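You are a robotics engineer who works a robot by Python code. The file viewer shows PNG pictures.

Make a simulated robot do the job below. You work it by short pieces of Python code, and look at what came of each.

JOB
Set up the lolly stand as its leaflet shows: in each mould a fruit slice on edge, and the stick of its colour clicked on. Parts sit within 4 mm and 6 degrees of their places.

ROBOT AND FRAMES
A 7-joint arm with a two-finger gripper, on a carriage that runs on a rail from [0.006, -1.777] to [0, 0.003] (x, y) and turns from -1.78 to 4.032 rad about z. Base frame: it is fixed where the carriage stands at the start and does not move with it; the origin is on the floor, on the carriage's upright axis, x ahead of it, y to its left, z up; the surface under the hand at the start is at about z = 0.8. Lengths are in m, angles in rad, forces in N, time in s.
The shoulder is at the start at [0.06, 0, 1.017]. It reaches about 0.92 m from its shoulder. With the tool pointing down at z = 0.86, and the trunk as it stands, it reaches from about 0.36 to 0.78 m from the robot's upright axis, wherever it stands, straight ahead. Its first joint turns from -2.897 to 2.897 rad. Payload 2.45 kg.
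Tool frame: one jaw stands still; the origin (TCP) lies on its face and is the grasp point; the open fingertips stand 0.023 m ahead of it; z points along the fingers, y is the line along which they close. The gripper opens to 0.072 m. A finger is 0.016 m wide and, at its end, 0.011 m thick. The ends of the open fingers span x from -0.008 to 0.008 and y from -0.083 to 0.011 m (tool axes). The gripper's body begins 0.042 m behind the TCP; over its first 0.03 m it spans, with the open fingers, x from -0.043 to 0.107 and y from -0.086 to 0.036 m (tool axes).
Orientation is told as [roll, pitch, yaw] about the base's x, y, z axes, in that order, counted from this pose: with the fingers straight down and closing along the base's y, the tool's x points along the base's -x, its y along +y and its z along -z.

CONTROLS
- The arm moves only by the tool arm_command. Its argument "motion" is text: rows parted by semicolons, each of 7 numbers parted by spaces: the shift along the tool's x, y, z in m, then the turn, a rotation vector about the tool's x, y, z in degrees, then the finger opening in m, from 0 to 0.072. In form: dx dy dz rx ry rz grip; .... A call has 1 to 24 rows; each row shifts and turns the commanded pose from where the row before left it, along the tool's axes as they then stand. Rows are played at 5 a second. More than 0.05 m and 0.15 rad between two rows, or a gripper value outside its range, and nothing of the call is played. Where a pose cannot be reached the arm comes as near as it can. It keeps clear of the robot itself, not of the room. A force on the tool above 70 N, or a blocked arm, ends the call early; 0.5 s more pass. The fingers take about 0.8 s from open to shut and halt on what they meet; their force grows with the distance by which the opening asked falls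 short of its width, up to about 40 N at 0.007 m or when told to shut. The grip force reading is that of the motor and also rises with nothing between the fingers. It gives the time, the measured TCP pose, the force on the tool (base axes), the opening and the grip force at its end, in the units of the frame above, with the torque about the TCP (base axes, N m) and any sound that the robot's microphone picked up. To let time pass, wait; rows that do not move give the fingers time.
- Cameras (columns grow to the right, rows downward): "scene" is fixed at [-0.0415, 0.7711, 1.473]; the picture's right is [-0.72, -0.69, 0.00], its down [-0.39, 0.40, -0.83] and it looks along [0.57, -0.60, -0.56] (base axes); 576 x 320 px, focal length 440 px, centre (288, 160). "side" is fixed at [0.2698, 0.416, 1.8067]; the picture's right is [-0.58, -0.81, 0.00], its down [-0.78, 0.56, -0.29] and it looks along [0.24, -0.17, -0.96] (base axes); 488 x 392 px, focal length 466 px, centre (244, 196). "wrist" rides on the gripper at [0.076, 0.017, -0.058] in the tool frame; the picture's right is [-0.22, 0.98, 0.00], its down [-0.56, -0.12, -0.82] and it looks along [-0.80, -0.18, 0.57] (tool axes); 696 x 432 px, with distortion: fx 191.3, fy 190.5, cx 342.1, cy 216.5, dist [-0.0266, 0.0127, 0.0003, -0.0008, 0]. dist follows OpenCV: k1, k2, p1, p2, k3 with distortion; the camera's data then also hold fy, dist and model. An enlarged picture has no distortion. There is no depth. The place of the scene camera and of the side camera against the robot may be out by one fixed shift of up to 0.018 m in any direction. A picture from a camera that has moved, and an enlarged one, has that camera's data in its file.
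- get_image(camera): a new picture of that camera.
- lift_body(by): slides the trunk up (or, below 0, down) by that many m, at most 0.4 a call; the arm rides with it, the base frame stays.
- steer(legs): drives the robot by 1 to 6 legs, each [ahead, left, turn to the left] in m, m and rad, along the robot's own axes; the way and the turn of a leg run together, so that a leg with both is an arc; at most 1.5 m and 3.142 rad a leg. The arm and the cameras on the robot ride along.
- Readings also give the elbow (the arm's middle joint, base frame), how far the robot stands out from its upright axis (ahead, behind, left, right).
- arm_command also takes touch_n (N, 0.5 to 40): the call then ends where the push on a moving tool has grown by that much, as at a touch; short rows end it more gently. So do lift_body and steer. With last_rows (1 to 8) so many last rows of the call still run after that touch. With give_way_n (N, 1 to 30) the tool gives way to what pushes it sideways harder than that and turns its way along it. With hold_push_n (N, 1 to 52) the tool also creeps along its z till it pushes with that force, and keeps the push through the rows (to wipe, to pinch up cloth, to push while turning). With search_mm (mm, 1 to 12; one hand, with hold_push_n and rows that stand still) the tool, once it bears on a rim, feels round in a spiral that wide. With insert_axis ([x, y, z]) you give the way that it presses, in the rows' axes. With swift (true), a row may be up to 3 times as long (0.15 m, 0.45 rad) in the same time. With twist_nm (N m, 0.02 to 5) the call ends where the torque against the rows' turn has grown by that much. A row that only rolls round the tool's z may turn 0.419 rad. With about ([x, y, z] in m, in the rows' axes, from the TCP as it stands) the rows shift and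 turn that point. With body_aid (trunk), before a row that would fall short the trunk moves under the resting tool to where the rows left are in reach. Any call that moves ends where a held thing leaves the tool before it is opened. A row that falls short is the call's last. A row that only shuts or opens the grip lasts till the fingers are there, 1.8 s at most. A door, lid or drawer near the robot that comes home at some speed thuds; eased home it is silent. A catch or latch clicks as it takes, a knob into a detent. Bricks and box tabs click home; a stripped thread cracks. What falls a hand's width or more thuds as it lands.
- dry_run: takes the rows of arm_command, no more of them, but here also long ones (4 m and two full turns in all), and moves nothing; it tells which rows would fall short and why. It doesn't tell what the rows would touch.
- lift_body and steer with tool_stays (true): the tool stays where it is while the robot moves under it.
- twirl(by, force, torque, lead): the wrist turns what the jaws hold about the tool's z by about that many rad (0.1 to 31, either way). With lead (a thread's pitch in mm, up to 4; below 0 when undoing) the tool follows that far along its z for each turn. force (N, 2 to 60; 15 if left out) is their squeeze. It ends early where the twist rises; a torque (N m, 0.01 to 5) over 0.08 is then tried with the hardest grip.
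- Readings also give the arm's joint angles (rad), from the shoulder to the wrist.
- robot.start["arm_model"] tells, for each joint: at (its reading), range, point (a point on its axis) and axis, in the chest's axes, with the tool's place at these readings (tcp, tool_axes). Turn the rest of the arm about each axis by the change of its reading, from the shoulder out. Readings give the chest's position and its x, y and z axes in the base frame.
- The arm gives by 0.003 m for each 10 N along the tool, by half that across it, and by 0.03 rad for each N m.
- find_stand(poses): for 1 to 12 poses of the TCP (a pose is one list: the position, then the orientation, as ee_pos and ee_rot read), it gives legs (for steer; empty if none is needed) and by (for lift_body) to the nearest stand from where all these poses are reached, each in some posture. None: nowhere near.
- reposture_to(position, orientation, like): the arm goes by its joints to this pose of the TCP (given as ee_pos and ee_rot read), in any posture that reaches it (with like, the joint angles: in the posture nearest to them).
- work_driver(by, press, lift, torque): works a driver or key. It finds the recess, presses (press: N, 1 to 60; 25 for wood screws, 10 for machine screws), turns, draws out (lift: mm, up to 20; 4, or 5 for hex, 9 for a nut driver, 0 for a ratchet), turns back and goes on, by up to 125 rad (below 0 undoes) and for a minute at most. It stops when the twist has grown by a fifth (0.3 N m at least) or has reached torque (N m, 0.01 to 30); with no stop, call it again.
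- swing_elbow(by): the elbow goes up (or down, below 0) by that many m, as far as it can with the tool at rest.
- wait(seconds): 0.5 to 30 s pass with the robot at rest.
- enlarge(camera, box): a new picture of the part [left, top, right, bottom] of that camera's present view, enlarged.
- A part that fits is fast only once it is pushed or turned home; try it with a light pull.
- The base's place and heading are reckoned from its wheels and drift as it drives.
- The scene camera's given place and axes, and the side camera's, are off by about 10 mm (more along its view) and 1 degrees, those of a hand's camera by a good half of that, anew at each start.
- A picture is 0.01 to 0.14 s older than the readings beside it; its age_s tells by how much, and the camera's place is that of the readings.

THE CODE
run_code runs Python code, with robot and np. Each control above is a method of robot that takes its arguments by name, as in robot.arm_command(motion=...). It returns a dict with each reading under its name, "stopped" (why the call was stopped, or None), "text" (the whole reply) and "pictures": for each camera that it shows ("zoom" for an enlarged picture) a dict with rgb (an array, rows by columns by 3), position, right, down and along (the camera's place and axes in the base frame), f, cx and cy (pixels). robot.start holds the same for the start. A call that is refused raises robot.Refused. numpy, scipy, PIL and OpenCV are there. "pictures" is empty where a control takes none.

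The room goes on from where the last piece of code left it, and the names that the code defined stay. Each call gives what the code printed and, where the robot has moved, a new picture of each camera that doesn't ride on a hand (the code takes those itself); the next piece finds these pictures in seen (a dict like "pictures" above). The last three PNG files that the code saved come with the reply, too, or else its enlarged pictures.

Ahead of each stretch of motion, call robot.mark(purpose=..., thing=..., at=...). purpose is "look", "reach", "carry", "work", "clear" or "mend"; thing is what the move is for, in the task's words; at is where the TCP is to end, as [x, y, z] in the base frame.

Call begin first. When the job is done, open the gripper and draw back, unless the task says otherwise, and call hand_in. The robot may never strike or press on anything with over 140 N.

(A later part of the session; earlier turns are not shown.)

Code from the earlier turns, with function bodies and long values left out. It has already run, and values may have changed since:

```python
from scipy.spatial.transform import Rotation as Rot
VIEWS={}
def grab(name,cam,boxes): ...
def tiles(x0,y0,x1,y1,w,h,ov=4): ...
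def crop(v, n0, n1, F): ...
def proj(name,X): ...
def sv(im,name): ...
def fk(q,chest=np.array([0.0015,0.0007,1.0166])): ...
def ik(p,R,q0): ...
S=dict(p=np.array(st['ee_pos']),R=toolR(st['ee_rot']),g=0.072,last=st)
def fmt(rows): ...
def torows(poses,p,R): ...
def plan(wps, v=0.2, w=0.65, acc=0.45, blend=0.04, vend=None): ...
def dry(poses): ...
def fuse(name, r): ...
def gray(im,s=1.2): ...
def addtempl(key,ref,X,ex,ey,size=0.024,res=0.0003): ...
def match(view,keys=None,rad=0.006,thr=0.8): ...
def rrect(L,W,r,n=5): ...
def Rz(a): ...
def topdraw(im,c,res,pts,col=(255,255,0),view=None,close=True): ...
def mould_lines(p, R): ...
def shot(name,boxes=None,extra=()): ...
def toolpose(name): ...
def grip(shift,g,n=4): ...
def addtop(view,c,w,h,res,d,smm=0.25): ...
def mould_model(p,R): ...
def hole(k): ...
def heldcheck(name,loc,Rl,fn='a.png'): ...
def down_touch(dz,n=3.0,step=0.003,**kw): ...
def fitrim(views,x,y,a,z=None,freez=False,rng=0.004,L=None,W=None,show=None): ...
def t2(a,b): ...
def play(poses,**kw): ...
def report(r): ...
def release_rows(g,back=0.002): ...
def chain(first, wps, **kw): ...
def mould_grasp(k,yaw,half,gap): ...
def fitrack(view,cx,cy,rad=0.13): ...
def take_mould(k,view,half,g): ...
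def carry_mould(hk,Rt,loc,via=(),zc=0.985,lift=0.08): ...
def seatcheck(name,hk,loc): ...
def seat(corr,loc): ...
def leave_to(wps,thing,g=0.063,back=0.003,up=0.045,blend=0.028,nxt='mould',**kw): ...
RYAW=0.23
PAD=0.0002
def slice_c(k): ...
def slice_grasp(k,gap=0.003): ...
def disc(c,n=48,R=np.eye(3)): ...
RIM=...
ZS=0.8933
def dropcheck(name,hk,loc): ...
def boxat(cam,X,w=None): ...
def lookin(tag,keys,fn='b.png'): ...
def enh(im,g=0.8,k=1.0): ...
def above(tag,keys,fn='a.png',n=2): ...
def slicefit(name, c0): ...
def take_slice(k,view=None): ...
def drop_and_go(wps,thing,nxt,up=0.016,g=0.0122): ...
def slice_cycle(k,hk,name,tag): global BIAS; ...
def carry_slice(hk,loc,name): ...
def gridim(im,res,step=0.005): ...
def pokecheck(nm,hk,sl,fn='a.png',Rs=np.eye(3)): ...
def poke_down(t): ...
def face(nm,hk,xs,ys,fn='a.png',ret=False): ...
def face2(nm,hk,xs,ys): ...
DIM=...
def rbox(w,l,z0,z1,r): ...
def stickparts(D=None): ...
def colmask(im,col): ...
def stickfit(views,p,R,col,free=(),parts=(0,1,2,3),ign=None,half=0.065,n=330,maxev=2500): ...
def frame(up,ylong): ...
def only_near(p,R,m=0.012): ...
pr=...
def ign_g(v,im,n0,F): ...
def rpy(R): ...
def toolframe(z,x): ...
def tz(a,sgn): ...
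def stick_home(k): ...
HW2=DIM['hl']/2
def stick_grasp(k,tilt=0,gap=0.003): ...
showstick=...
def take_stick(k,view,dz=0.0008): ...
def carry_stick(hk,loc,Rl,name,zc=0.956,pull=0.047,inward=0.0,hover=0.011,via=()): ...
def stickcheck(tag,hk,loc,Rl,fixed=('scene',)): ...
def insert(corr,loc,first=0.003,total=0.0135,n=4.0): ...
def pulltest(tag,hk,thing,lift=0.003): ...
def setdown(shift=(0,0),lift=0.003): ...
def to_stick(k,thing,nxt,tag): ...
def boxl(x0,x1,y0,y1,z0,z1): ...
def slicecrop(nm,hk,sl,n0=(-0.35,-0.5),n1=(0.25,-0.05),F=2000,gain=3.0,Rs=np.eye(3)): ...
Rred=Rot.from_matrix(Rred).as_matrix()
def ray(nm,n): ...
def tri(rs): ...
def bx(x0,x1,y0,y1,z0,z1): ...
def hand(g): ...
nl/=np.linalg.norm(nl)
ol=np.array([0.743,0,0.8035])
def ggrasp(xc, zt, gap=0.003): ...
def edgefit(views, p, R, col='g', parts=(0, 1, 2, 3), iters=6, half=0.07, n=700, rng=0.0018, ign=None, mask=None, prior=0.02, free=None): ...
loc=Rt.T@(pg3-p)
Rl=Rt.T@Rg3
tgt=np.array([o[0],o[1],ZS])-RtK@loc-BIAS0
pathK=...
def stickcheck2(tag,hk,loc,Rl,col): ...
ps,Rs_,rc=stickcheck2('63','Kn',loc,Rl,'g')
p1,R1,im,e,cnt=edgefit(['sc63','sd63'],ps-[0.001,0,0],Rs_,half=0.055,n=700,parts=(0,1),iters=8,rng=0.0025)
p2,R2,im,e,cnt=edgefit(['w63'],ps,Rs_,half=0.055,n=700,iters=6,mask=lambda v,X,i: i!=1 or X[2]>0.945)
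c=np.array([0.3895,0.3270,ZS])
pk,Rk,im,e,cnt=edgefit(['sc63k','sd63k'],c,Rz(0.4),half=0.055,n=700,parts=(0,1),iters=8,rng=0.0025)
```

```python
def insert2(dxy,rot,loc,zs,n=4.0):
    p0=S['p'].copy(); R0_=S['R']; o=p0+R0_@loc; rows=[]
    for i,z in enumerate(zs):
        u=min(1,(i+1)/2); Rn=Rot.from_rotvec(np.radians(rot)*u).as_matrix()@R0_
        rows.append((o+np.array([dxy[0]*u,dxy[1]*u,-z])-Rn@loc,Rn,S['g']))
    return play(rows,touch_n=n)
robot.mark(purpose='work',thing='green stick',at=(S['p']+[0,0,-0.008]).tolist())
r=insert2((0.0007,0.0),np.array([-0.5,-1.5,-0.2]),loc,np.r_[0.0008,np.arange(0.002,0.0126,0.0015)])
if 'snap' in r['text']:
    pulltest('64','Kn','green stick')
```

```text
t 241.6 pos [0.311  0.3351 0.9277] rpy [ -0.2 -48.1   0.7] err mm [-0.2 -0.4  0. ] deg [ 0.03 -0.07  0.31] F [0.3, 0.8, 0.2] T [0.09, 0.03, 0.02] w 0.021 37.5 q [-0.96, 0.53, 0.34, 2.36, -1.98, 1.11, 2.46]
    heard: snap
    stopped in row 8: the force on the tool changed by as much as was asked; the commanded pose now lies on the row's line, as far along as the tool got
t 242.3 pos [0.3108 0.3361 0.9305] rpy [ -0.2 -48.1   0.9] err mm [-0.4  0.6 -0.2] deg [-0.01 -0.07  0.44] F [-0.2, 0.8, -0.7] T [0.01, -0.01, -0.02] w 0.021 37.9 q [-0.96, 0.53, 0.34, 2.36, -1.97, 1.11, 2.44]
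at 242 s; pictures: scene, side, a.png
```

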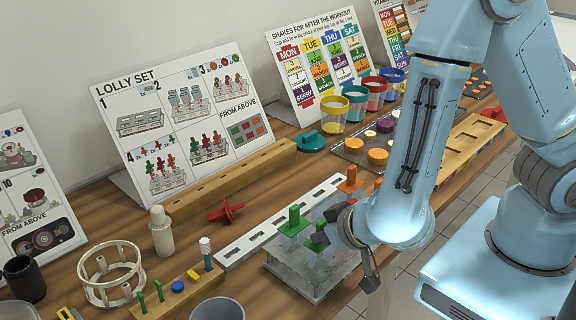

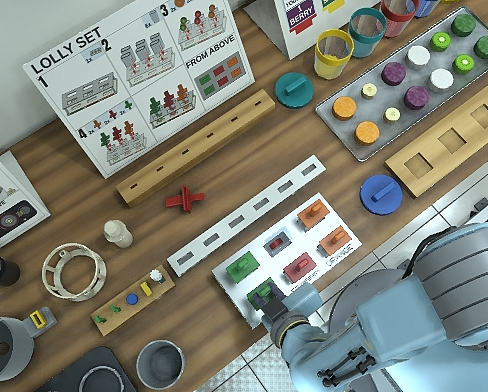

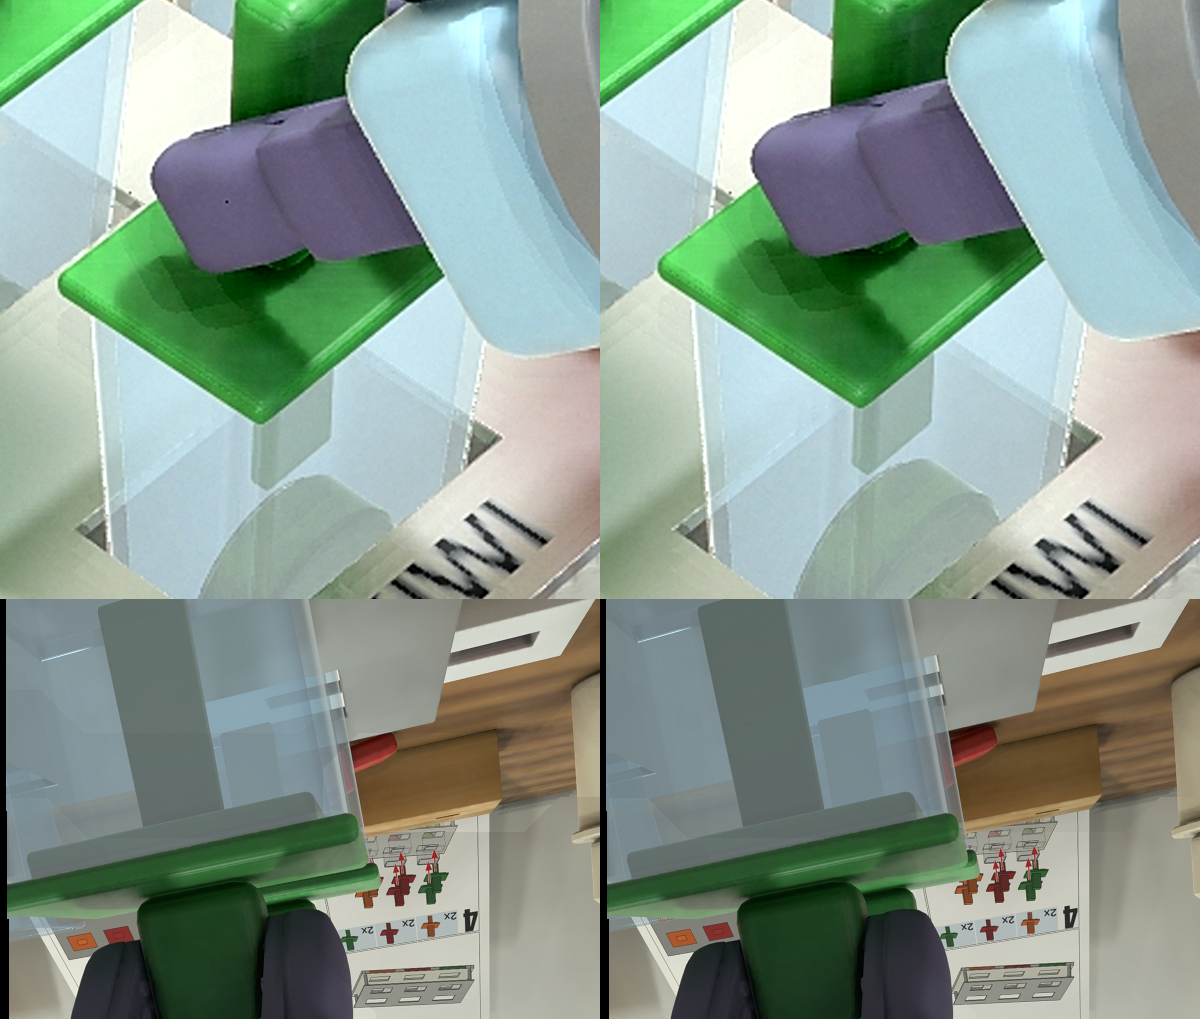

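```python
robot.mark(purpose='carry',thing='green stick',at=(S['p']+[-0.0006,0.0006,-0.003]).tolist())
setdown((-0.0006,0.0006))
grab('sc65r','scene',[boxat('scene',pr)]); grab('sd65r','side',[boxat('side',pr)])
pr2,Rr2,im,e,cnt=edgefit(['sc65r','sd65r'],pr,Rred,col='r',half=0.06,n=750,iters=8,rng=0.002)
print(pr2,Rr2,e,cnt,(pr2-pr)*1000,np.degrees(Rot.from_matrix(Rred.T@Rr2).as_rotvec())); sv(im,'a.png')
for P_ in stickparts(): print(round((P_@Rr2.T+pr2)[:,2].min(),4),end=' ')
shot('w65',tiles(40,60,400,220,116,72,8))
sv(crop(VIEWS['w65'],(-1.4,-0.75),(0.25,-0.05),1000),'b.png')
```

```text
t 243.8 pos [0.31   0.3367 0.9264] rpy [ -0.2 -48.1   0.9] err mm [-0.6  0.6  0. ] deg [-0.01 -0.07  0.44] F [-0.3, -0.7, 0.5] T [0.04, 0.01, 0.0] w 0.021 37.9 q [-0.96, 0.54, 0.34, 2.36, -1.98, 1.11, 2.45]
    stopped in row 5: the force on the tool changed by as much as was asked; the commanded pose now lies on the row's line, as far along as the tool got
[0.591  0.3316 0.8178] [[ 0.1722  0.8662  0.4691]
 [ 0.1856 -0.4962  0.8481]
 [ 0.9674 -0.059  -0.2462]] 0.16132923206706193 [301, 280] [-0.5468  0.0729  1.5505] [0.3935 0.386  3.4217]
0.7982 0.8006 0.8047 0.816
at 244 s; pictures: scene, side, a.png, b.png
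```

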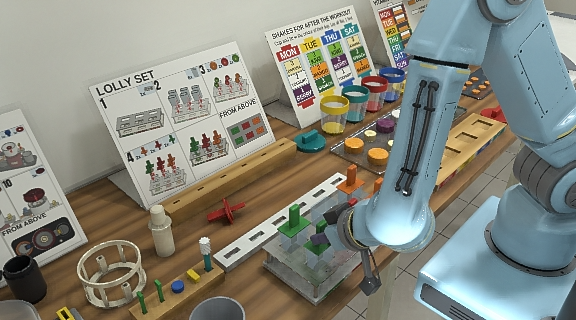

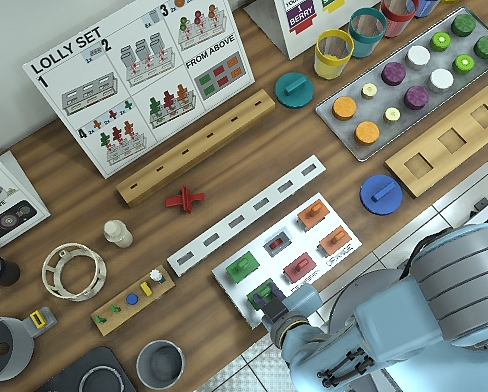

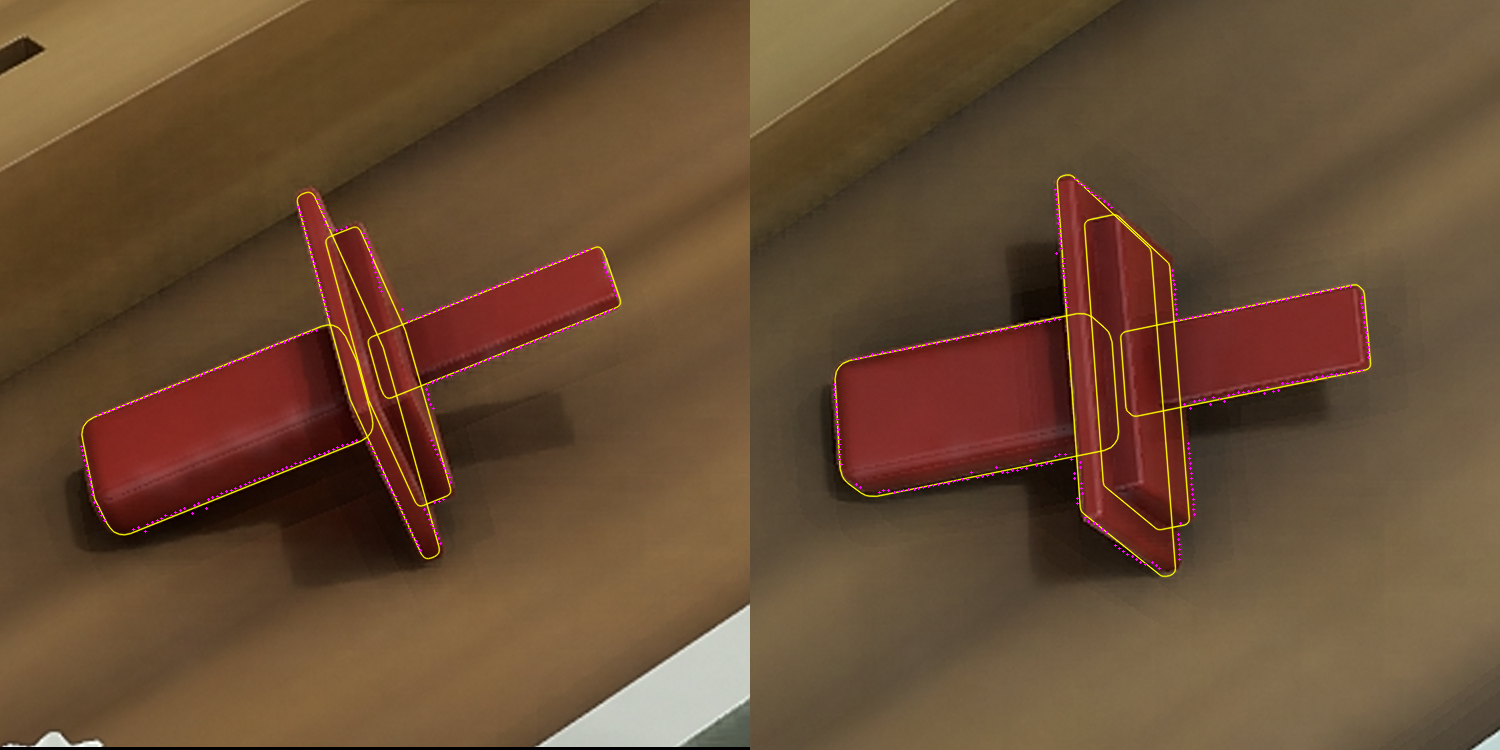

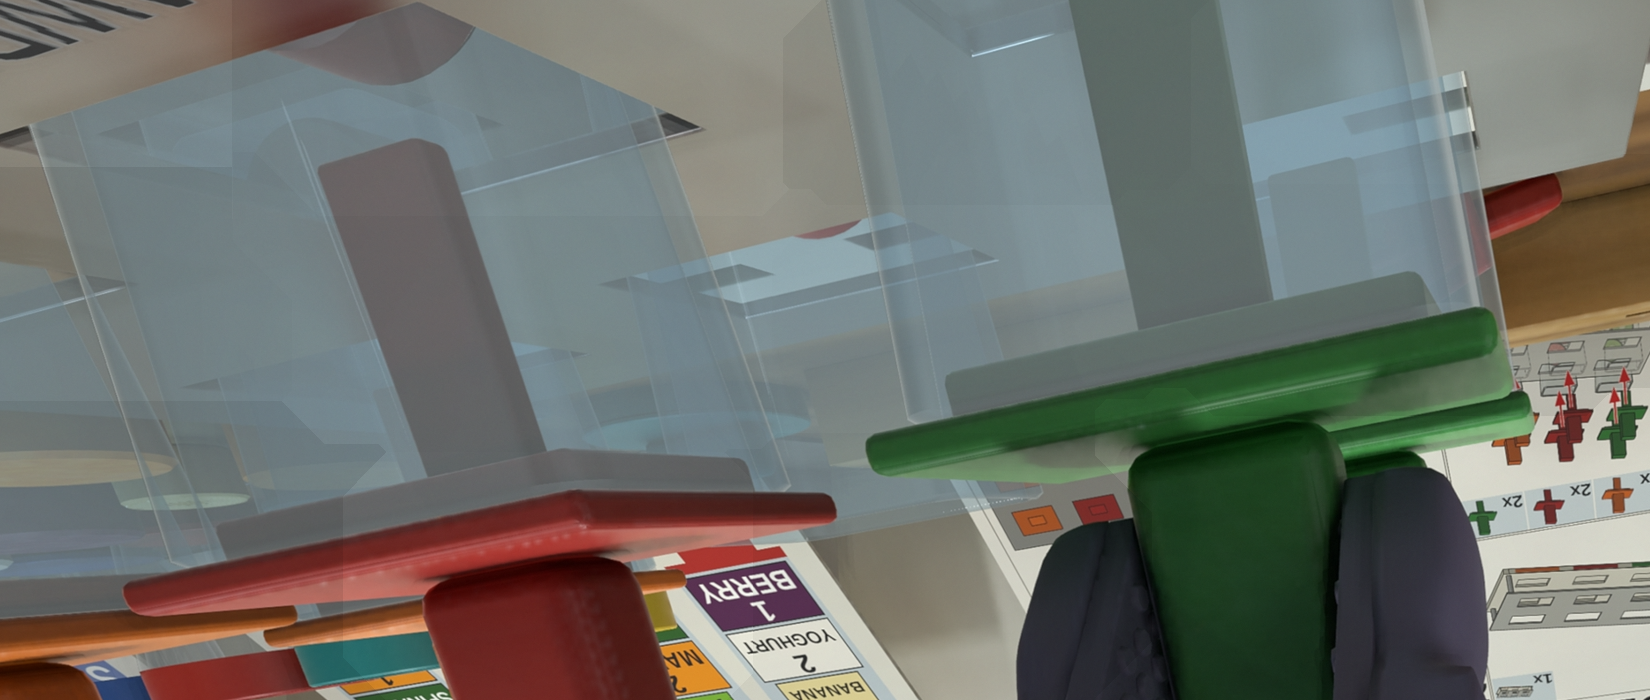

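```python
def boxpts(B,step=0.006):
    lo,hi=B.min(0),B.max(0); ax=[np.linspace(l,h_,max(2,int((h_-l)/step)+2)) for l,h_ in zip(lo,hi)]
    G=np.stack(np.meshgrid(*ax,indexing='ij'),-1).reshape(-1,3); return G[((G==lo)|(G==hi)).any(1)]
def handpts(g,held=None):
    H_={k:boxpts(v) for k,v in hand(g).items()}
    H_['fix']=np.vstack([H_['fix'],boxpts(bx(-.009,.009,0,.018,-.042,-.0))]); H_['mov']=np.vstack([H_['mov'],boxpts(bx(-.009,.009,-g-.018,-g,-.042,-.0))])
    a=np.linspace(0,2*np.pi,24); H_['wrist']=np.array([[r*np.cos(t),r*np.sin(t),z] for z,r in ((-.075,.04),(-.1,.042),(-.12,.055),(-.15,.06),(-.18,.06),(-.22,.055)) for t in a])
    if held is not None: H_['stick']=np.vstack([boxpts(bx(-.018,.018,-.029,.029,-.005,.003)),boxpts(bx(-.002,.002,-.007,.007,-.041,0)),boxpts(bx(-.006,.006,-.011,.011,0,.048))])@held[1].T+held[0]
    return H_
OB={'table':((0.26,-1,0.7),(1,1,0.8017)),'rack':((0.287,0.10,0.8),(0.427,0.379,0.8521)),'tray':((0.465,0.04,0.8),(0.509,0.44,0.815)),'holder':((0.654,0.04,0.8),(0.7015,0.44,0.8407)),'bottle':((0.579,0.465,0.8),(0.626,0.512,0.912)),'brush':((0.455,0.45,0.8),(0.50,0.62,0.905))}
for k in RIM:
    x,y=hole(k)
    if k=='Sf': OB['Sf']=((x-.017,y-.028,.85),(x+.017,y+.028,ZS)); continue
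    OB[k+'p']=((x-.019,y-.03,.85),(x+.019,y+.03,ZS+.005)); OB[k+'h']=((x-.007,y-.012,.89),(x+.007,y+.012,.9435))
def clear(path,held=None,skip=(),thr=0.02,sub=3,start=None):
    res={}; prev=start or (S['p'],S['R'],S['g'])
    for i,cur in enumerate(path):
        H_=handpts(max(cur[2],0.021),held); rv=Rot.from_matrix(prev[1].T@cur[1]).as_rotvec()
        for u in np.arange(1,sub+1)/sub:
            a=prev[0]*(1-u)+cur[0]*u; B_=prev[1]@Rot.from_rotvec(rv*u).as_matrix()
            for k,P_ in H_.items():
                W=P_@B_.T+a
                for o,(lo,hi) in OB.items():
                    if (k,o) in skip: continue
                    d=np.linalg.norm(np.maximum(0,np.maximum(np.array(lo)-W,W-np.array(hi))),axis=1).min()
                    if d<thr and d<res.get((k,o),(9,))[0]: res[(k,o)]=(d,i)
                d=((W-ol)@nl).min()
                if d<thr and d<res.get((k,'leaflet'),(9,))[0]: res[(k,'leaflet')]=(d,i)
        prev=cur
    for k,(d,i) in sorted(res.items(),key=lambda x:x[1][0]): print('  ',k,round(d*1000,1),'row',i)
def lying(az,xy,pitch=14.4):
    h=np.array([np.cos(np.radians(az)),np.sin(np.radians(az)),0]); c,s=np.cos(np.radians(pitch)),np.sin(np.radians(pitch))
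    u=h*c-np.array([0,0,s]); v=h*s+np.array([0,0,c]); return np.array([xy[0],xy[1],0.8195]),np.c_[v,np.cross(u,v),u],h
prL,RrL,hL=lying(np.degrees(np.arctan2(Rr2[1,2],Rr2[0,2])),pr2[:2]); print(prL,RrL)
def rgrasp(prL,hL,al=21,Th=0.028,Tz=0.8075,gap=0.003):
    b=hL*np.sin(np.radians(al))+np.array([0,0,np.cos(np.radians(al))]); R=toolframe(-b,-hL)
    T=prL+hL*Th; T[2]=Tz
    return T+b*0.024+R[:,1]*(HW2+PAD+gap),R
gpR,RR=rgrasp(prL,hL); print(gpR,np.degrees(rpy(RR)))
p0=S['p'].copy(); R=S['R']; rel,_=release_rows(0.031,0.003); q=p0+R[:,1]*0.003+[0,0,0.066]
preR=gpR+[0,0,0.016]+RR[:,1]*0.001
def slerp(A,B_,u): return A@Rot.from_rotvec(u*Rot.from_matrix(A.T@B_).as_rotvec()).as_matrix()
pathR=chain(rel,[(q,),((0.43,0.35,1.0),slerp(R,RR,0.45)),(preR+[-0.008,-0.004,0.075],RR),(preR,)],blend=0.025,w=0.72)
print(len(pathR)); clear(pathR+[(gpR,RR,0.031)]); dry(pathR[:24])
r=robot.dry_run(motion=fmt(torows(pathR[1::2]+[(gpR,RR,0.031)],S['p'],S['R']))); print(r['text'])
```

```text
[0.591  0.3316 0.8195] [[ 0.1204  0.8751  0.4688]
 [ 0.2176 -0.484   0.8476]
 [ 0.9686  0.     -0.2487]]
[0.5965 0.3704 0.8299] [ 0.     21.     61.0537]
20
   ('fix', 'Knh') 0.0 row 0
   ('fix', 'table') 2.9 row 20
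   ('mov', 'table') 2.9 row 20
   ('fix', 'Knp') 6.1 row 1
   ('mov', 'Knp') 6.2 row 1
   ('mov', 'Knh') 7.4 row 3
   ('mov', 'holder') 7.8 row 20
   ('wrist', 'bottle') 12.9 row 20
   ('box', 'bottle') 18.3 row 20
   ('box', 'holder') 18.6 row 20
every row is in reach
every row is in reach
at 244 s; pictures: scene, side
```

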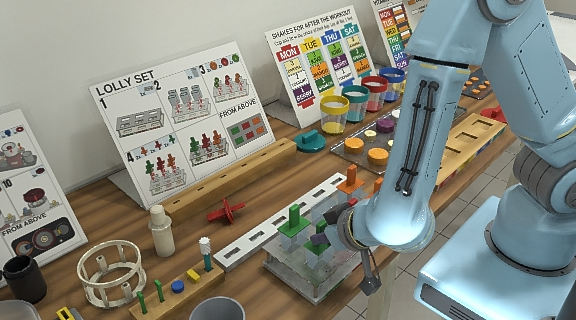

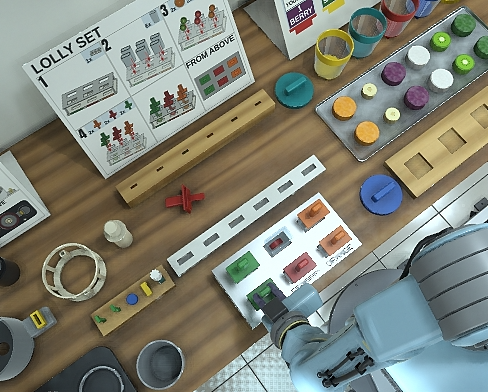

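```python
gp0,_=rgrasp(prL,hL,gap=0); locR=RR.T@(prL-gp0); RlR=RR.T@RrL; print(locR,RlR)
def carryR(p0,R0_,locR,RlR,hover=0.012,g=0.015):
    o=RIM['Sf']; best=None
    for yaw in (0,180):
        Rt=Rz(yaw+(o[2]+RYAW)/2)@RlR.T
        if Rt[0,2]<0: best=Rt
    Rt=best; tgt=np.array([o[0],o[1],ZS+0.001])-Rt@locR
    keep=dict(S); S['p'],S['R'],S['g']=p0,R0_,g
    path=plan([(p0+[-0.002,-0.002,0.035],),((0.56,0.335,0.94),slerp(R0_,Rt,0.2)),((0.47,0.25,1.0),slerp(R0_,Rt,0.85)),((tgt[0]+0.012,tgt[1],tgt[2]+0.068),Rt),(tgt+[0,0,0.05],),(tgt+[0,0,hover],)],blend=0.02,w=0.72)
    S.update(keep); return path,tgt,Rt
pathS,tgtS,RtS=carryR(gp0,RR,locR,RlR); print(len(pathS),tgtS,RtS)
clear(pathS+[(tgtS,RtS,0.015)],held=(locR,RlR),start=(gp0,RR,0.021))
rows=pathR[3::4]+[(gpR,RR,0.031)]+pathS[1::2]+[(tgtS,RtS,0.015)]; print(len(rows))
r=robot.dry_run(motion=fmt(torows(rows,S['p'],S['R']))); print(r['text'],{k:v for k,v in r.items() if k not in('text','pictures')})
q=np.array(S['last']['joint angles'])
for a,B_,g in pathR+[(gpR,RR,0)]+pathS:
    q,e1,e2=ik(a,B_,q); print(np.round(a,3),np.round(q,2),round(e1*1000,1),np.round(fk(q)[2][3],2))
```

```text
[ 0.0304 -0.011   0.0228] [[ 0.1149  0.     -0.9934]
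 [ 0.     -1.     -0.    ]
 [-0.9934  0.     -0.1149]]
23 [0.4098 0.2269 0.9272] [[ 0.1149  0.0036 -0.9934]
 [ 0.0004 -1.     -0.0035]
 [-0.9934 -0.     -0.1149]]
   ('stick', 'Sf') 0.0 row 20
   ('stick', 'rack') 1.2 row 23
   ('stick', 'table') 2.6 row 0
   ('fix', 'table') 5.9 row 0
   ('mov', 'table') 5.9 row 0
   ('cam', 'tray') 10.8 row 23
   ('mov', 'holder') 14.6 row 0
   ('wrist', 'bottle') 16.3 row 0
   ('box', 'holder') 19.3 row 0
18
every row is in reach {'stopped': None, 'every row is in reach': ''}
[0.311 0.336 0.926] [-0.96  0.54  0.34  2.37 -1.97  1.12  2.46] 0.0 [0.19 0.2  1.35]
[0.311 0.338 0.926] [-0.96  0.54  0.34  2.36 -1.97  1.12  2.46] 0.0 [0.19 0.21 1.35]
[0.311 0.338 0.935] [-0.96  0.52  0.34  2.36 -1.95  1.11  2.43] 0.0 [0.18 0.2  1.35]
[0.311 0.338 0.96 ] [-0.95  0.45  0.36  2.34 -1.87  1.09  2.34] 0.0 [0.17 0.18 1.37]
[0.316 0.34  0.989] [-0.91  0.37  0.37  2.31 -1.76  1.04  2.19] 0.0 [0.16 0.15 1.38]
[0.337 0.342 0.994] [-0.82  0.36  0.38  2.26 -1.65  0.91  1.98] 0.0 [0.17 0.14 1.38]
[0.361 0.344 0.996] [-0.72  0.36  0.4   2.19 -1.5   0.81  1.71] 0.0 [0.19 0.13 1.38]
[0.384 0.346 0.997] [-0.6   0.39  0.46  2.11 -1.32  0.78  1.39] 0.0 [0.21 0.12 1.38]
[0.408 0.348 0.999] [-0.49  0.44  0.54  2.01 -1.17  0.82  1.06] 0.0 [0.23 0.11 1.37]
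[0.432 0.35  0.997] [-0.4   0.51  0.6   1.89 -1.07  0.91  0.75] 0.0 [0.26 0.11 1.36]
[0.457 0.353 0.986] [-0.35  0.6   0.63  1.78 -1.02  1.03  0.5 ] 0.0 [0.29 0.11 1.33]
[0.483 0.356 0.974] [-0.34  0.7   0.64  1.64 -1.01  1.16  0.25] 0.0 [0.32 0.12 1.31]
[0.508 0.358 0.961] [-0.34  0.79  0.64  1.49 -1.01  1.32  0.01] 0.0 [0.35 0.13 1.28]
[0.534 0.361 0.948] [-0.37  0.89  0.61  1.31 -1.04  1.5  -0.24] 0.0 [0.37 0.14 1.25]
[0.559 0.364 0.935] [-0.42  1.    0.56  1.11 -1.09  1.7  -0.51] 0.0 [0.38 0.16 1.21]
[0.582 0.366 0.92 ] [-0.48  1.12  0.49  0.87 -1.15  1.92 -0.79] 0.0 [0.39 0.19 1.16]
[0.591 0.368 0.891] [-0.49  1.2   0.47  0.78 -1.17  1.95 -0.85] 0.0 [0.4  0.2  1.13]
[0.593 0.37  0.866] [-0.5   1.24  0.47  0.76 -1.17  1.91 -0.83] 0.0 [0.4  0.2  1.12]
[0.595 0.371 0.851] [-0.5   1.27  0.47  0.75 -1.17  1.9  -0.82] 0.0 [0.4  0.21 1.11]
[0.596 0.371 0.846] [-0.5   1.28  0.47  0.74 -1.17  1.89 -0.82] 0.0 [0.4  0.21 1.1 ]
[0.597 0.37  0.83 ] [-0.5   1.3   0.47  0.73 -1.17  1.87 -0.81] 0.0 [0.4  0.21 1.09]
[0.599 0.368 0.839] [-0.5   1.29  0.47  0.73 -1.17  1.88 -0.82] 0.0 [0.4  0.21 1.1 ]
[0.596 0.366 0.863] [-0.48  1.24  0.48  0.77 -1.17  1.9  -0.84] 0.0 [0.4  0.2  1.12]
[0.587 0.358 0.886] [-0.41  1.16  0.55  0.9  -1.11  1.83 -0.87] 0.0 [0.41 0.17 1.15]
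[0.576 0.349 0.907] [-0.33  1.1   0.63  1.   -1.05  1.78 -0.94] 0.0 [0.41 0.15 1.17]
[0.566 0.34  0.929] [-0.26  1.06  0.7   1.08 -1.    1.75 -1.03] 0.0 [0.41 0.12 1.19]
[0.556 0.332 0.942] [-0.19  1.04  0.77  1.14 -0.95  1.74 -1.12] 0.0 [0.41 0.1  1.2 ]
[0.548 0.324 0.948] [-0.13  1.04  0.84  1.18 -0.9   1.73 -1.23] 0.0 [0.42 0.07 1.2 ]
[0.541 0.317 0.953] [-0.07  1.05  0.9   1.22 -0.87  1.73 -1.34] 0.0 [0.42 0.06 1.2 ]
[0.533 0.309 0.958] [-0.02  1.07  0.95  1.24 -0.84  1.76 -1.46] 0.0 [0.43 0.04 1.19]
[0.525 0.302 0.963] [ 0.03  1.09  1.    1.26 -0.82  1.79 -1.58] 0.0 [0.43 0.02 1.18]
[0.517 0.294 0.969] [ 0.07  1.12  1.05  1.28 -0.8   1.84 -1.7 ] 0.0 [0.44 0.01 1.18]
[0.509 0.287 0.974] [ 0.1   1.15  1.09  1.29 -0.8   1.9  -1.83] 0.0 [ 0.44 -0.    1.17]
[0.501 0.28  0.979] [ 0.13  1.18  1.13  1.3  -0.8   1.97 -1.95] 0.0 [ 0.44 -0.01  1.16]
[0.493 0.272 0.984] [ 0.15  1.21  1.17  1.31 -0.81  2.05 -2.08] 0.0 [ 0.45 -0.02  1.14]
[0.486 0.265 0.99 ] [ 0.17  1.25  1.21  1.31 -0.83  2.13 -2.21] 0.0 [ 0.45 -0.03  1.13]
[0.478 0.257 0.995] [ 0.18  1.28  1.25  1.32 -0.86  2.22 -2.34] 0.0 [ 0.45 -0.04  1.12]
[0.469 0.25  0.999] [ 0.2   1.32  1.29  1.34 -0.9   2.31 -2.46] 0.0 [ 0.46 -0.04  1.11]
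[0.452 0.241 0.998] [ 0.22  1.36  1.33  1.4  -0.91  2.35 -2.56] 0.0 [ 0.46 -0.05  1.09]
[0.433 0.232 0.996] [ 0.24  1.4   1.36  1.47 -0.93  2.38 -2.65] 0.0 [ 0.46 -0.06  1.08]
[0.415 0.227 0.986] [ 0.25  1.44  1.37  1.54 -0.92  2.36 -2.69] 0.0 [ 0.46 -0.06  1.06]
[0.41  0.227 0.961] [ 0.26  1.47  1.35  1.56 -0.93  2.31 -2.68] 0.0 [ 0.46 -0.07  1.05]
[0.41  0.227 0.945] [ 0.25  1.49  1.33  1.55 -0.95  2.3  -2.69] 0.0 [ 0.46 -0.06  1.04]
[0.41  0.227 0.939] [ 0.25  1.5   1.32  1.55 -0.95  2.3  -2.7 ] 0.0 [ 0.46 -0.06  1.04]
at 244 s; pictures: scene, side
```

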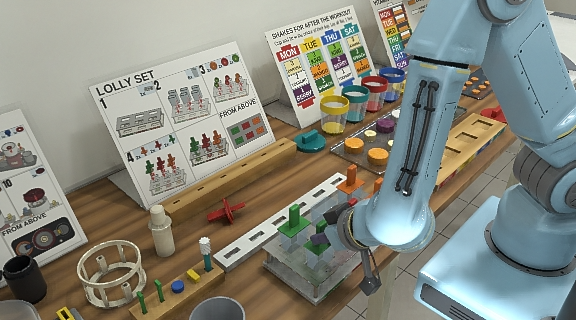

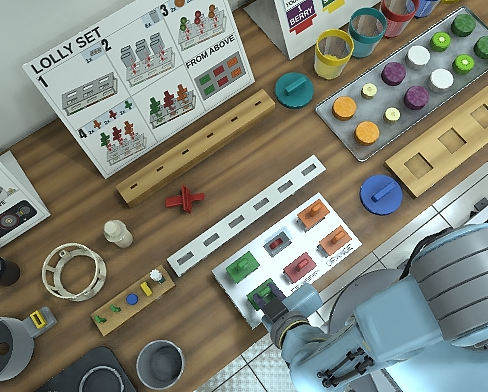

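```python
robot.mark(purpose='clear',thing='green stick',at=(p0+R[:,1]*0.003+[0,0,0.066]).tolist()); play(pathR[:1])
robot.mark(purpose='reach',thing='red stick',at=gpR.tolist()); play(pathR[1:])
nm='w66'; shot(nm,tiles(116,0,580,290,232,144,10),extra=tiles(230,20,440,260,116,72,8))
p,Rt=toolpose(nm); print(p-S['p'],np.degrees(Rot.from_matrix(RR.T@Rt).as_rotvec()))
showstick(nm,prL,RrL,win=((-0.75,-1.05),800),end=(0.55,0.25))
pr3,Rr3,im,e,cnt=edgefit(['sc65r','sd65r','w66'],prL,RrL,col='r',half=0.06,n=600,iters=8,rng=0.002)
print(pr3,Rr3,e,cnt,(pr3-prL)*1000,np.degrees(Rot.from_matrix(RrL.T@Rr3).as_rotvec())); sv(im,'b.png')
```

```text
t 244.3 pos [0.31   0.3368 0.9265] rpy [ -0.1 -48.1   0.9] err mm [-0.6  0.7  0.1] deg [ 0.07 -0.07  0.52] F [0.3, 0.2, -0.1] T [0.01, 0.0, 0.0] w 0.0309 0.1 q [-0.96, 0.54, 0.34, 2.36, -1.98, 1.11, 2.45]
    mean force: [-0.18, 1.04, 0.46]
t 248.6 pos [0.5952 0.3722 0.8462] rpy [-0.3 21.1 61. ] err mm [-0.4  1.3  0.3] deg [-0.25 -0.17  0.07] F [-1.0, 0.5, -0.6] T [-0.03, 0.05, 0.02] w 0.0309 0.0 q [-0.53, 1.27, 0.39, 0.72, -1.11, 1.89, -0.85]
[-0.0008  0.0007  0.0008] [ 0.2581  0.0847 -0.048 ]
[0.5907 0.3317 0.8181] [[ 0.1738  0.8634  0.4735]
 [ 0.1874 -0.5011  0.8449]
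 [ 0.9668 -0.0581 -0.249 ]] 0.21050560545134633 [236, 218, 130] [-0.3594  0.1224 -1.3903] [-0.3149 -0.0065  3.5206]
at 249 s; pictures: scene, side, a.png, b.png
```

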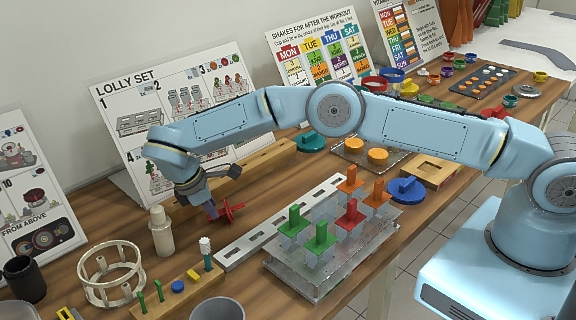

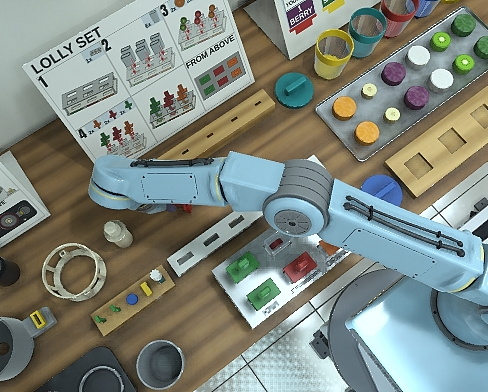

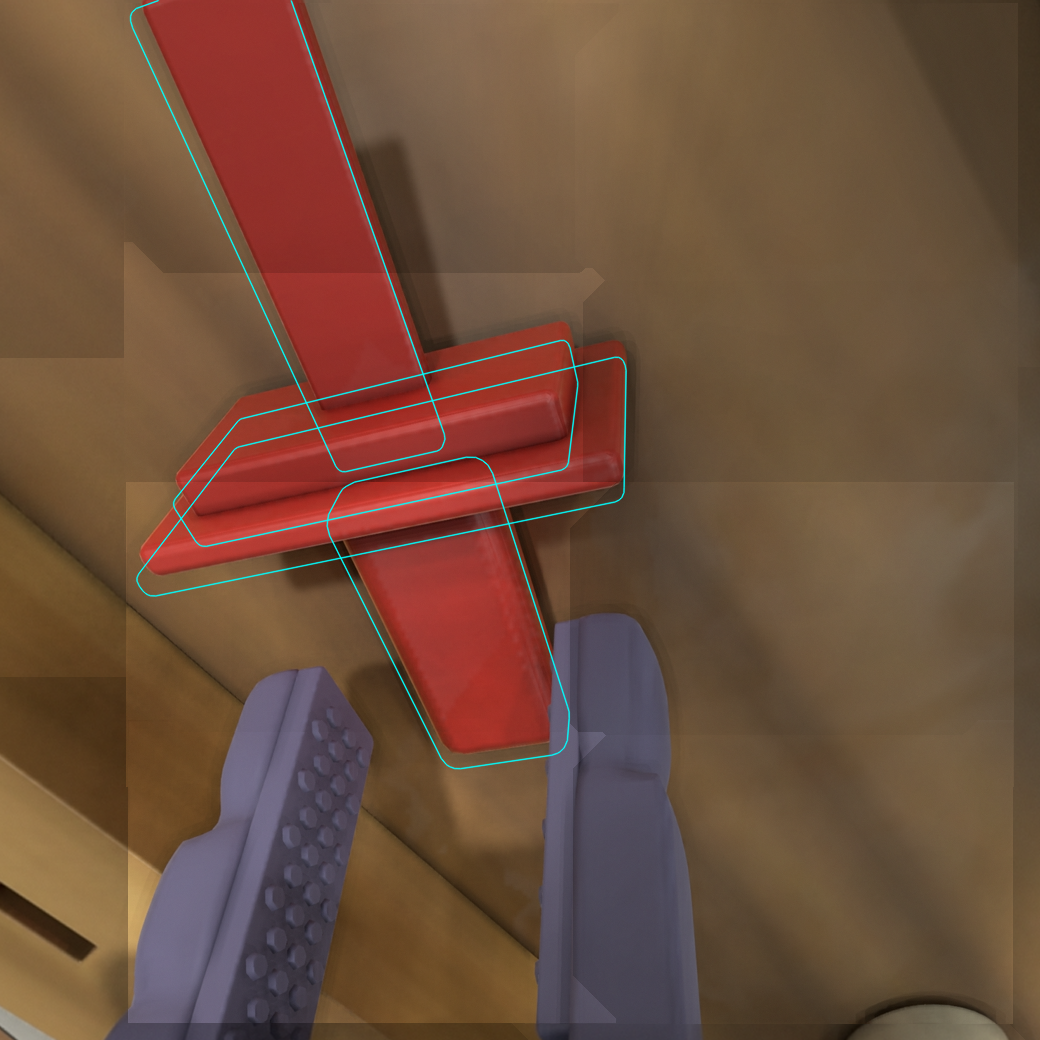

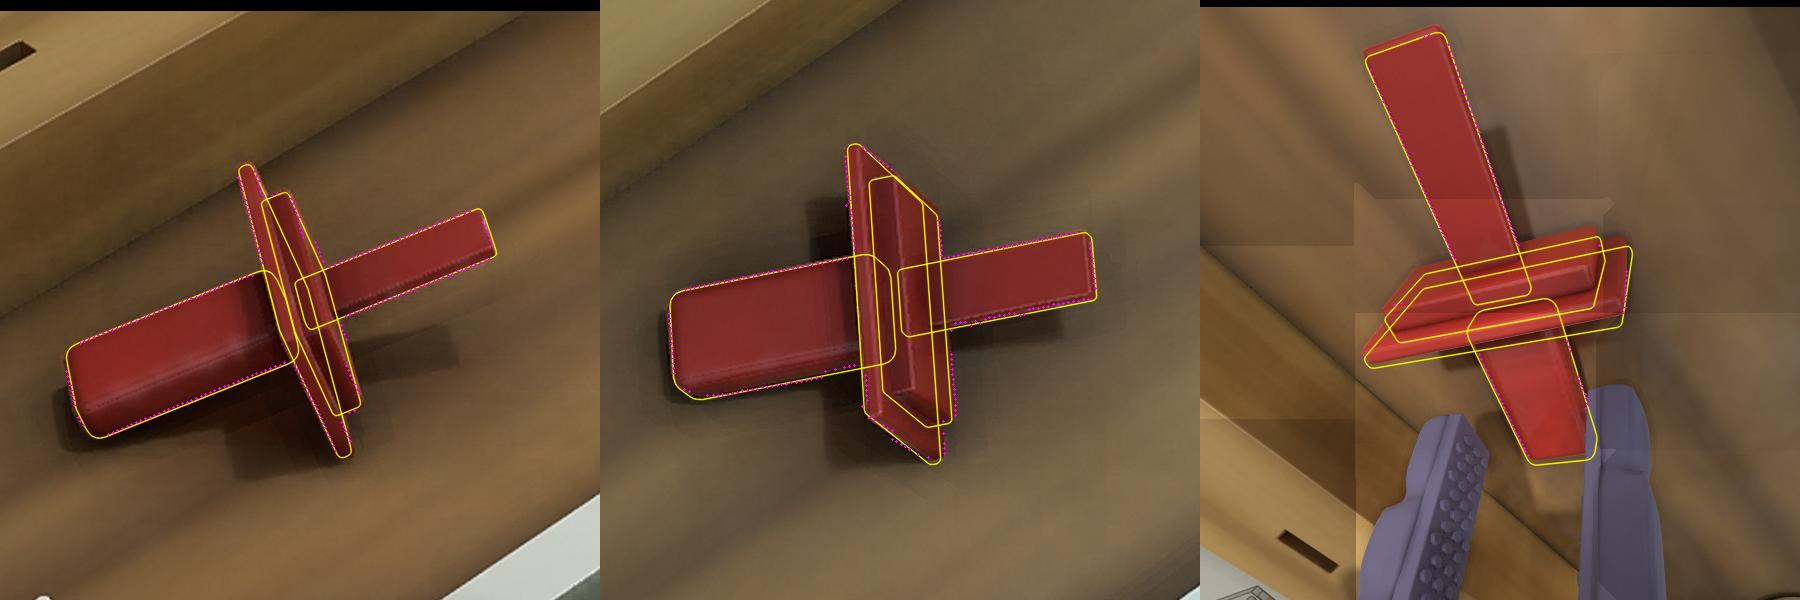

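```python
def free_flat(q,p,R): return p+q[:3]/1000,Rz(q[5])@R
pr4,Rr4,im,e,cnt=edgefit(['w66'],prL+[-0.0005,-0.001,-0.0015],RrL,col='r',half=0.06,n=900,iters=10,rng=0.003,free=free_flat)
print(pr4,e,cnt,(pr4-prL)*1000,np.degrees(Rot.from_matrix(RrL.T@Rr4).as_rotvec()))
pr5,Rr5,im2,e,cnt=edgefit(['w66'],pr4,Rr4,col='r',half=0.06,n=900,iters=6,rng=0.002)
print(pr5,e,cnt,(pr5-prL)*1000,np.degrees(Rot.from_matrix(RrL.T@Rr5).as_rotvec())); sv(np.hstack([im,im2]),'a.png'); print(DIM)
```

```text
[0.5903 0.3302 0.8166] 0.15282228436477185 [351] [-0.7038 -1.352  -2.9343] [-0.3462 -0.      0.0889]
[0.5905 0.3299 0.8156] 0.07801551902481423 [337] [-0.5372 -1.7147 -3.8653] [-1.0214 -2.0104 -0.6335]
{'pl': 0.0578, 'pw': 0.0362, 'pt': 0.003, 'hl': 0.02157248493083263, 'hw': 0.0115, 'hh': 0.0484, 'gl': 0.046, 'gw': 0.0243, 'gh': 0.005, 'bl': 0.014042630846743863, 'bw': 0.0035, 'bh': 0.04088994310077492}
at 249 s; pictures: a.png
```

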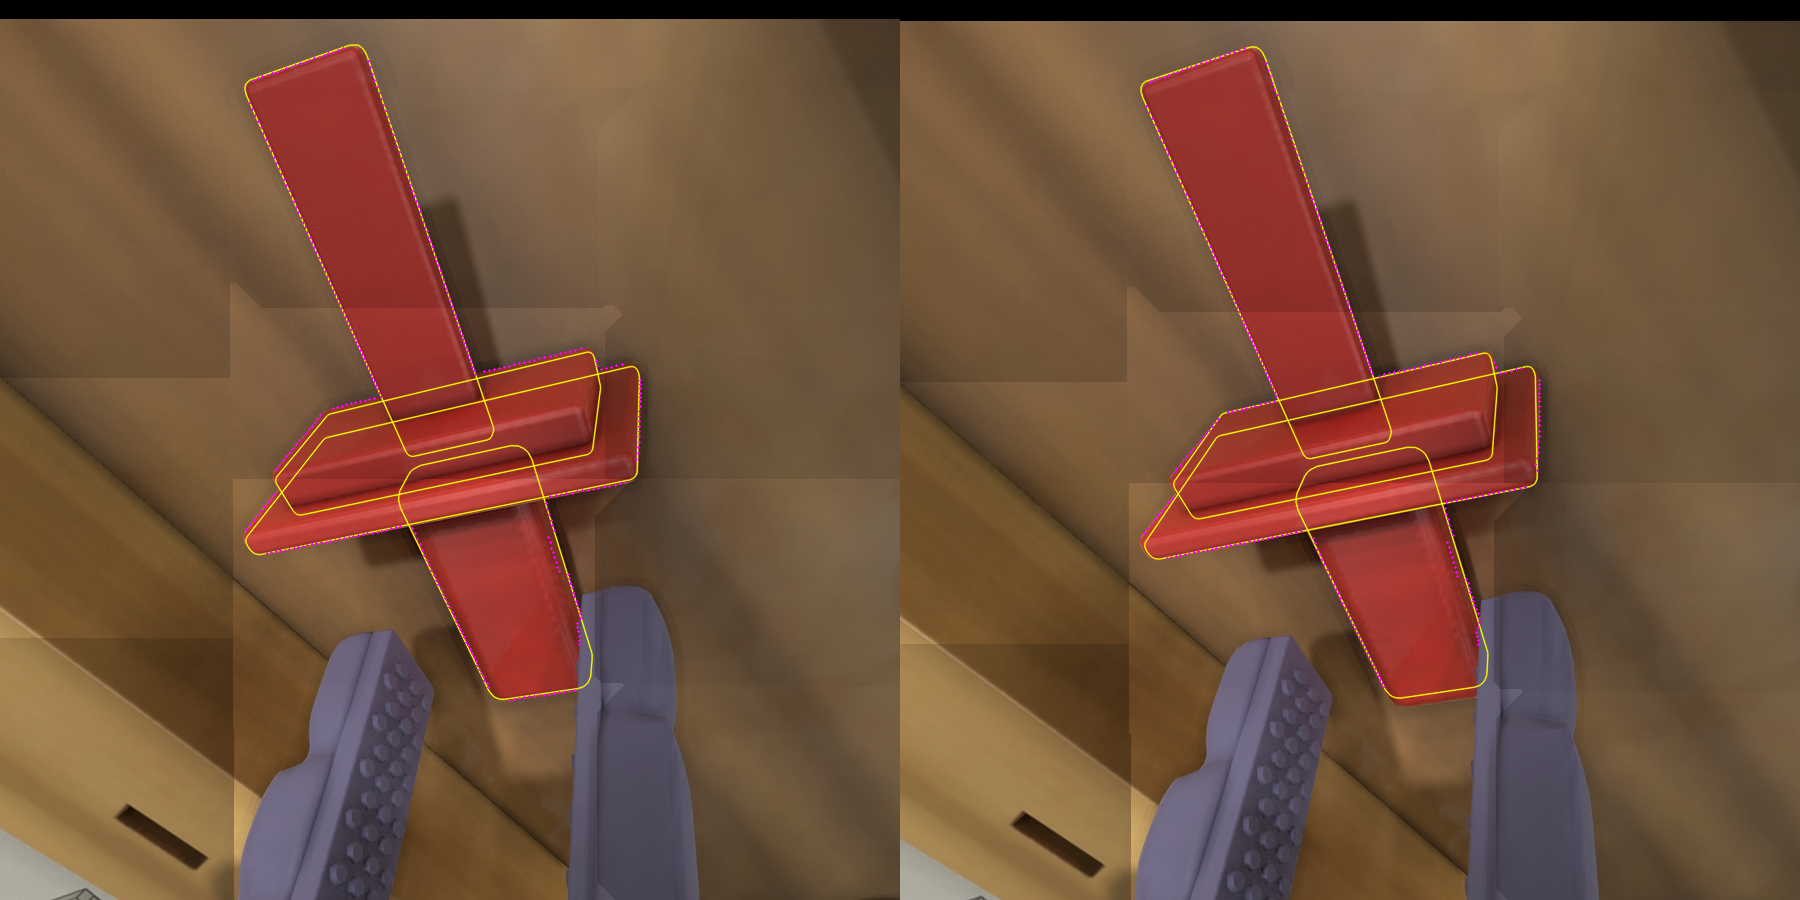

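```python
prL=np.array([0.5904,0.3308,0.8178]); gpR,RR=rgrasp(prL,hL,Tz=0.8066); bias=np.array([-0.0006,0.0009,0.0006]); t1=gpR-bias
robot.mark(purpose='reach',thing='red stick',at=gpR.tolist())
r=play(plan([(t1,RR)],v=0.03),touch_n=4)
if not r['stopped']:
    grip((0,-0.003,0),0.015)
    nm='w67'; shot(nm,tiles(116,0,580,290,232,144,10),extra=tiles(230,20,440,260,116,72,8))
    p,Rt=toolpose(nm)
    pr6,Rr6,im,e,cnt=edgefit([nm],prL,RrL,col='r',half=0.06,n=900,iters=10,rng=0.003,prior=0.1,mask=lambda v,X,i:i!=1)
    print(p-S['p'],pr6,e,cnt,(pr6-prL)*1000,np.degrees(Rot.from_matrix(RrL.T@Rr6).as_rotvec())); sv(im,'a.png'); print(Rt.T@(pr6-p),Rt.T@Rr6)
    grab('sc67','scene',[boxat('scene',prL+[0,0.01,0.01])]); n=proj('sc67',prL+[0,0.01,0.01]); showstick('sc67',prL,RrL,'b.png',(n-0.06,7000),n+0.06)
```

```text
t 249.8 pos [0.5967 0.3696 0.8296] rpy [-0.3 21.1 61. ] err mm [0.2 0.9 1.2] deg [-0.25 -0.17  0.07] F [0.1, 0.6, -1.0] T [0.0, 0.0, -0.01] w 0.0309 0.0 q [-0.52, 1.3, 0.4, 0.72, -1.1, 1.86, -0.83]
t 250.9 pos [0.5995 0.3683 0.8301] rpy [-0.3 21.1 61.1] err mm [0.4 1.1 1.7] deg [-0.2  -0.19  0.13] F [0.0, -0.6, 0.3] T [0.0, 0.01, 0.0] w 0.0207 38.0 q [-0.52, 1.3, 0.39, 0.71, -1.1, 1.86, -0.84]
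    mean force: [-0.11, 0.08, 0.12]
[0.0003 0.0007 0.0018] [0.5914 0.33   0.8167] 0.07667664264542044 [269] [ 1.0274 -0.8496 -1.122 ] [ 0.0529 -1.8101 -0.652 ]
[ 0.0298 -0.0112  0.026 ] [[ 0.0846  0.0019 -0.9964]
 [ 0.0072 -1.     -0.0013]
 [-0.9964 -0.0071 -0.0846]]
at 251 s; pictures: scene, side, a.png, b.png
```

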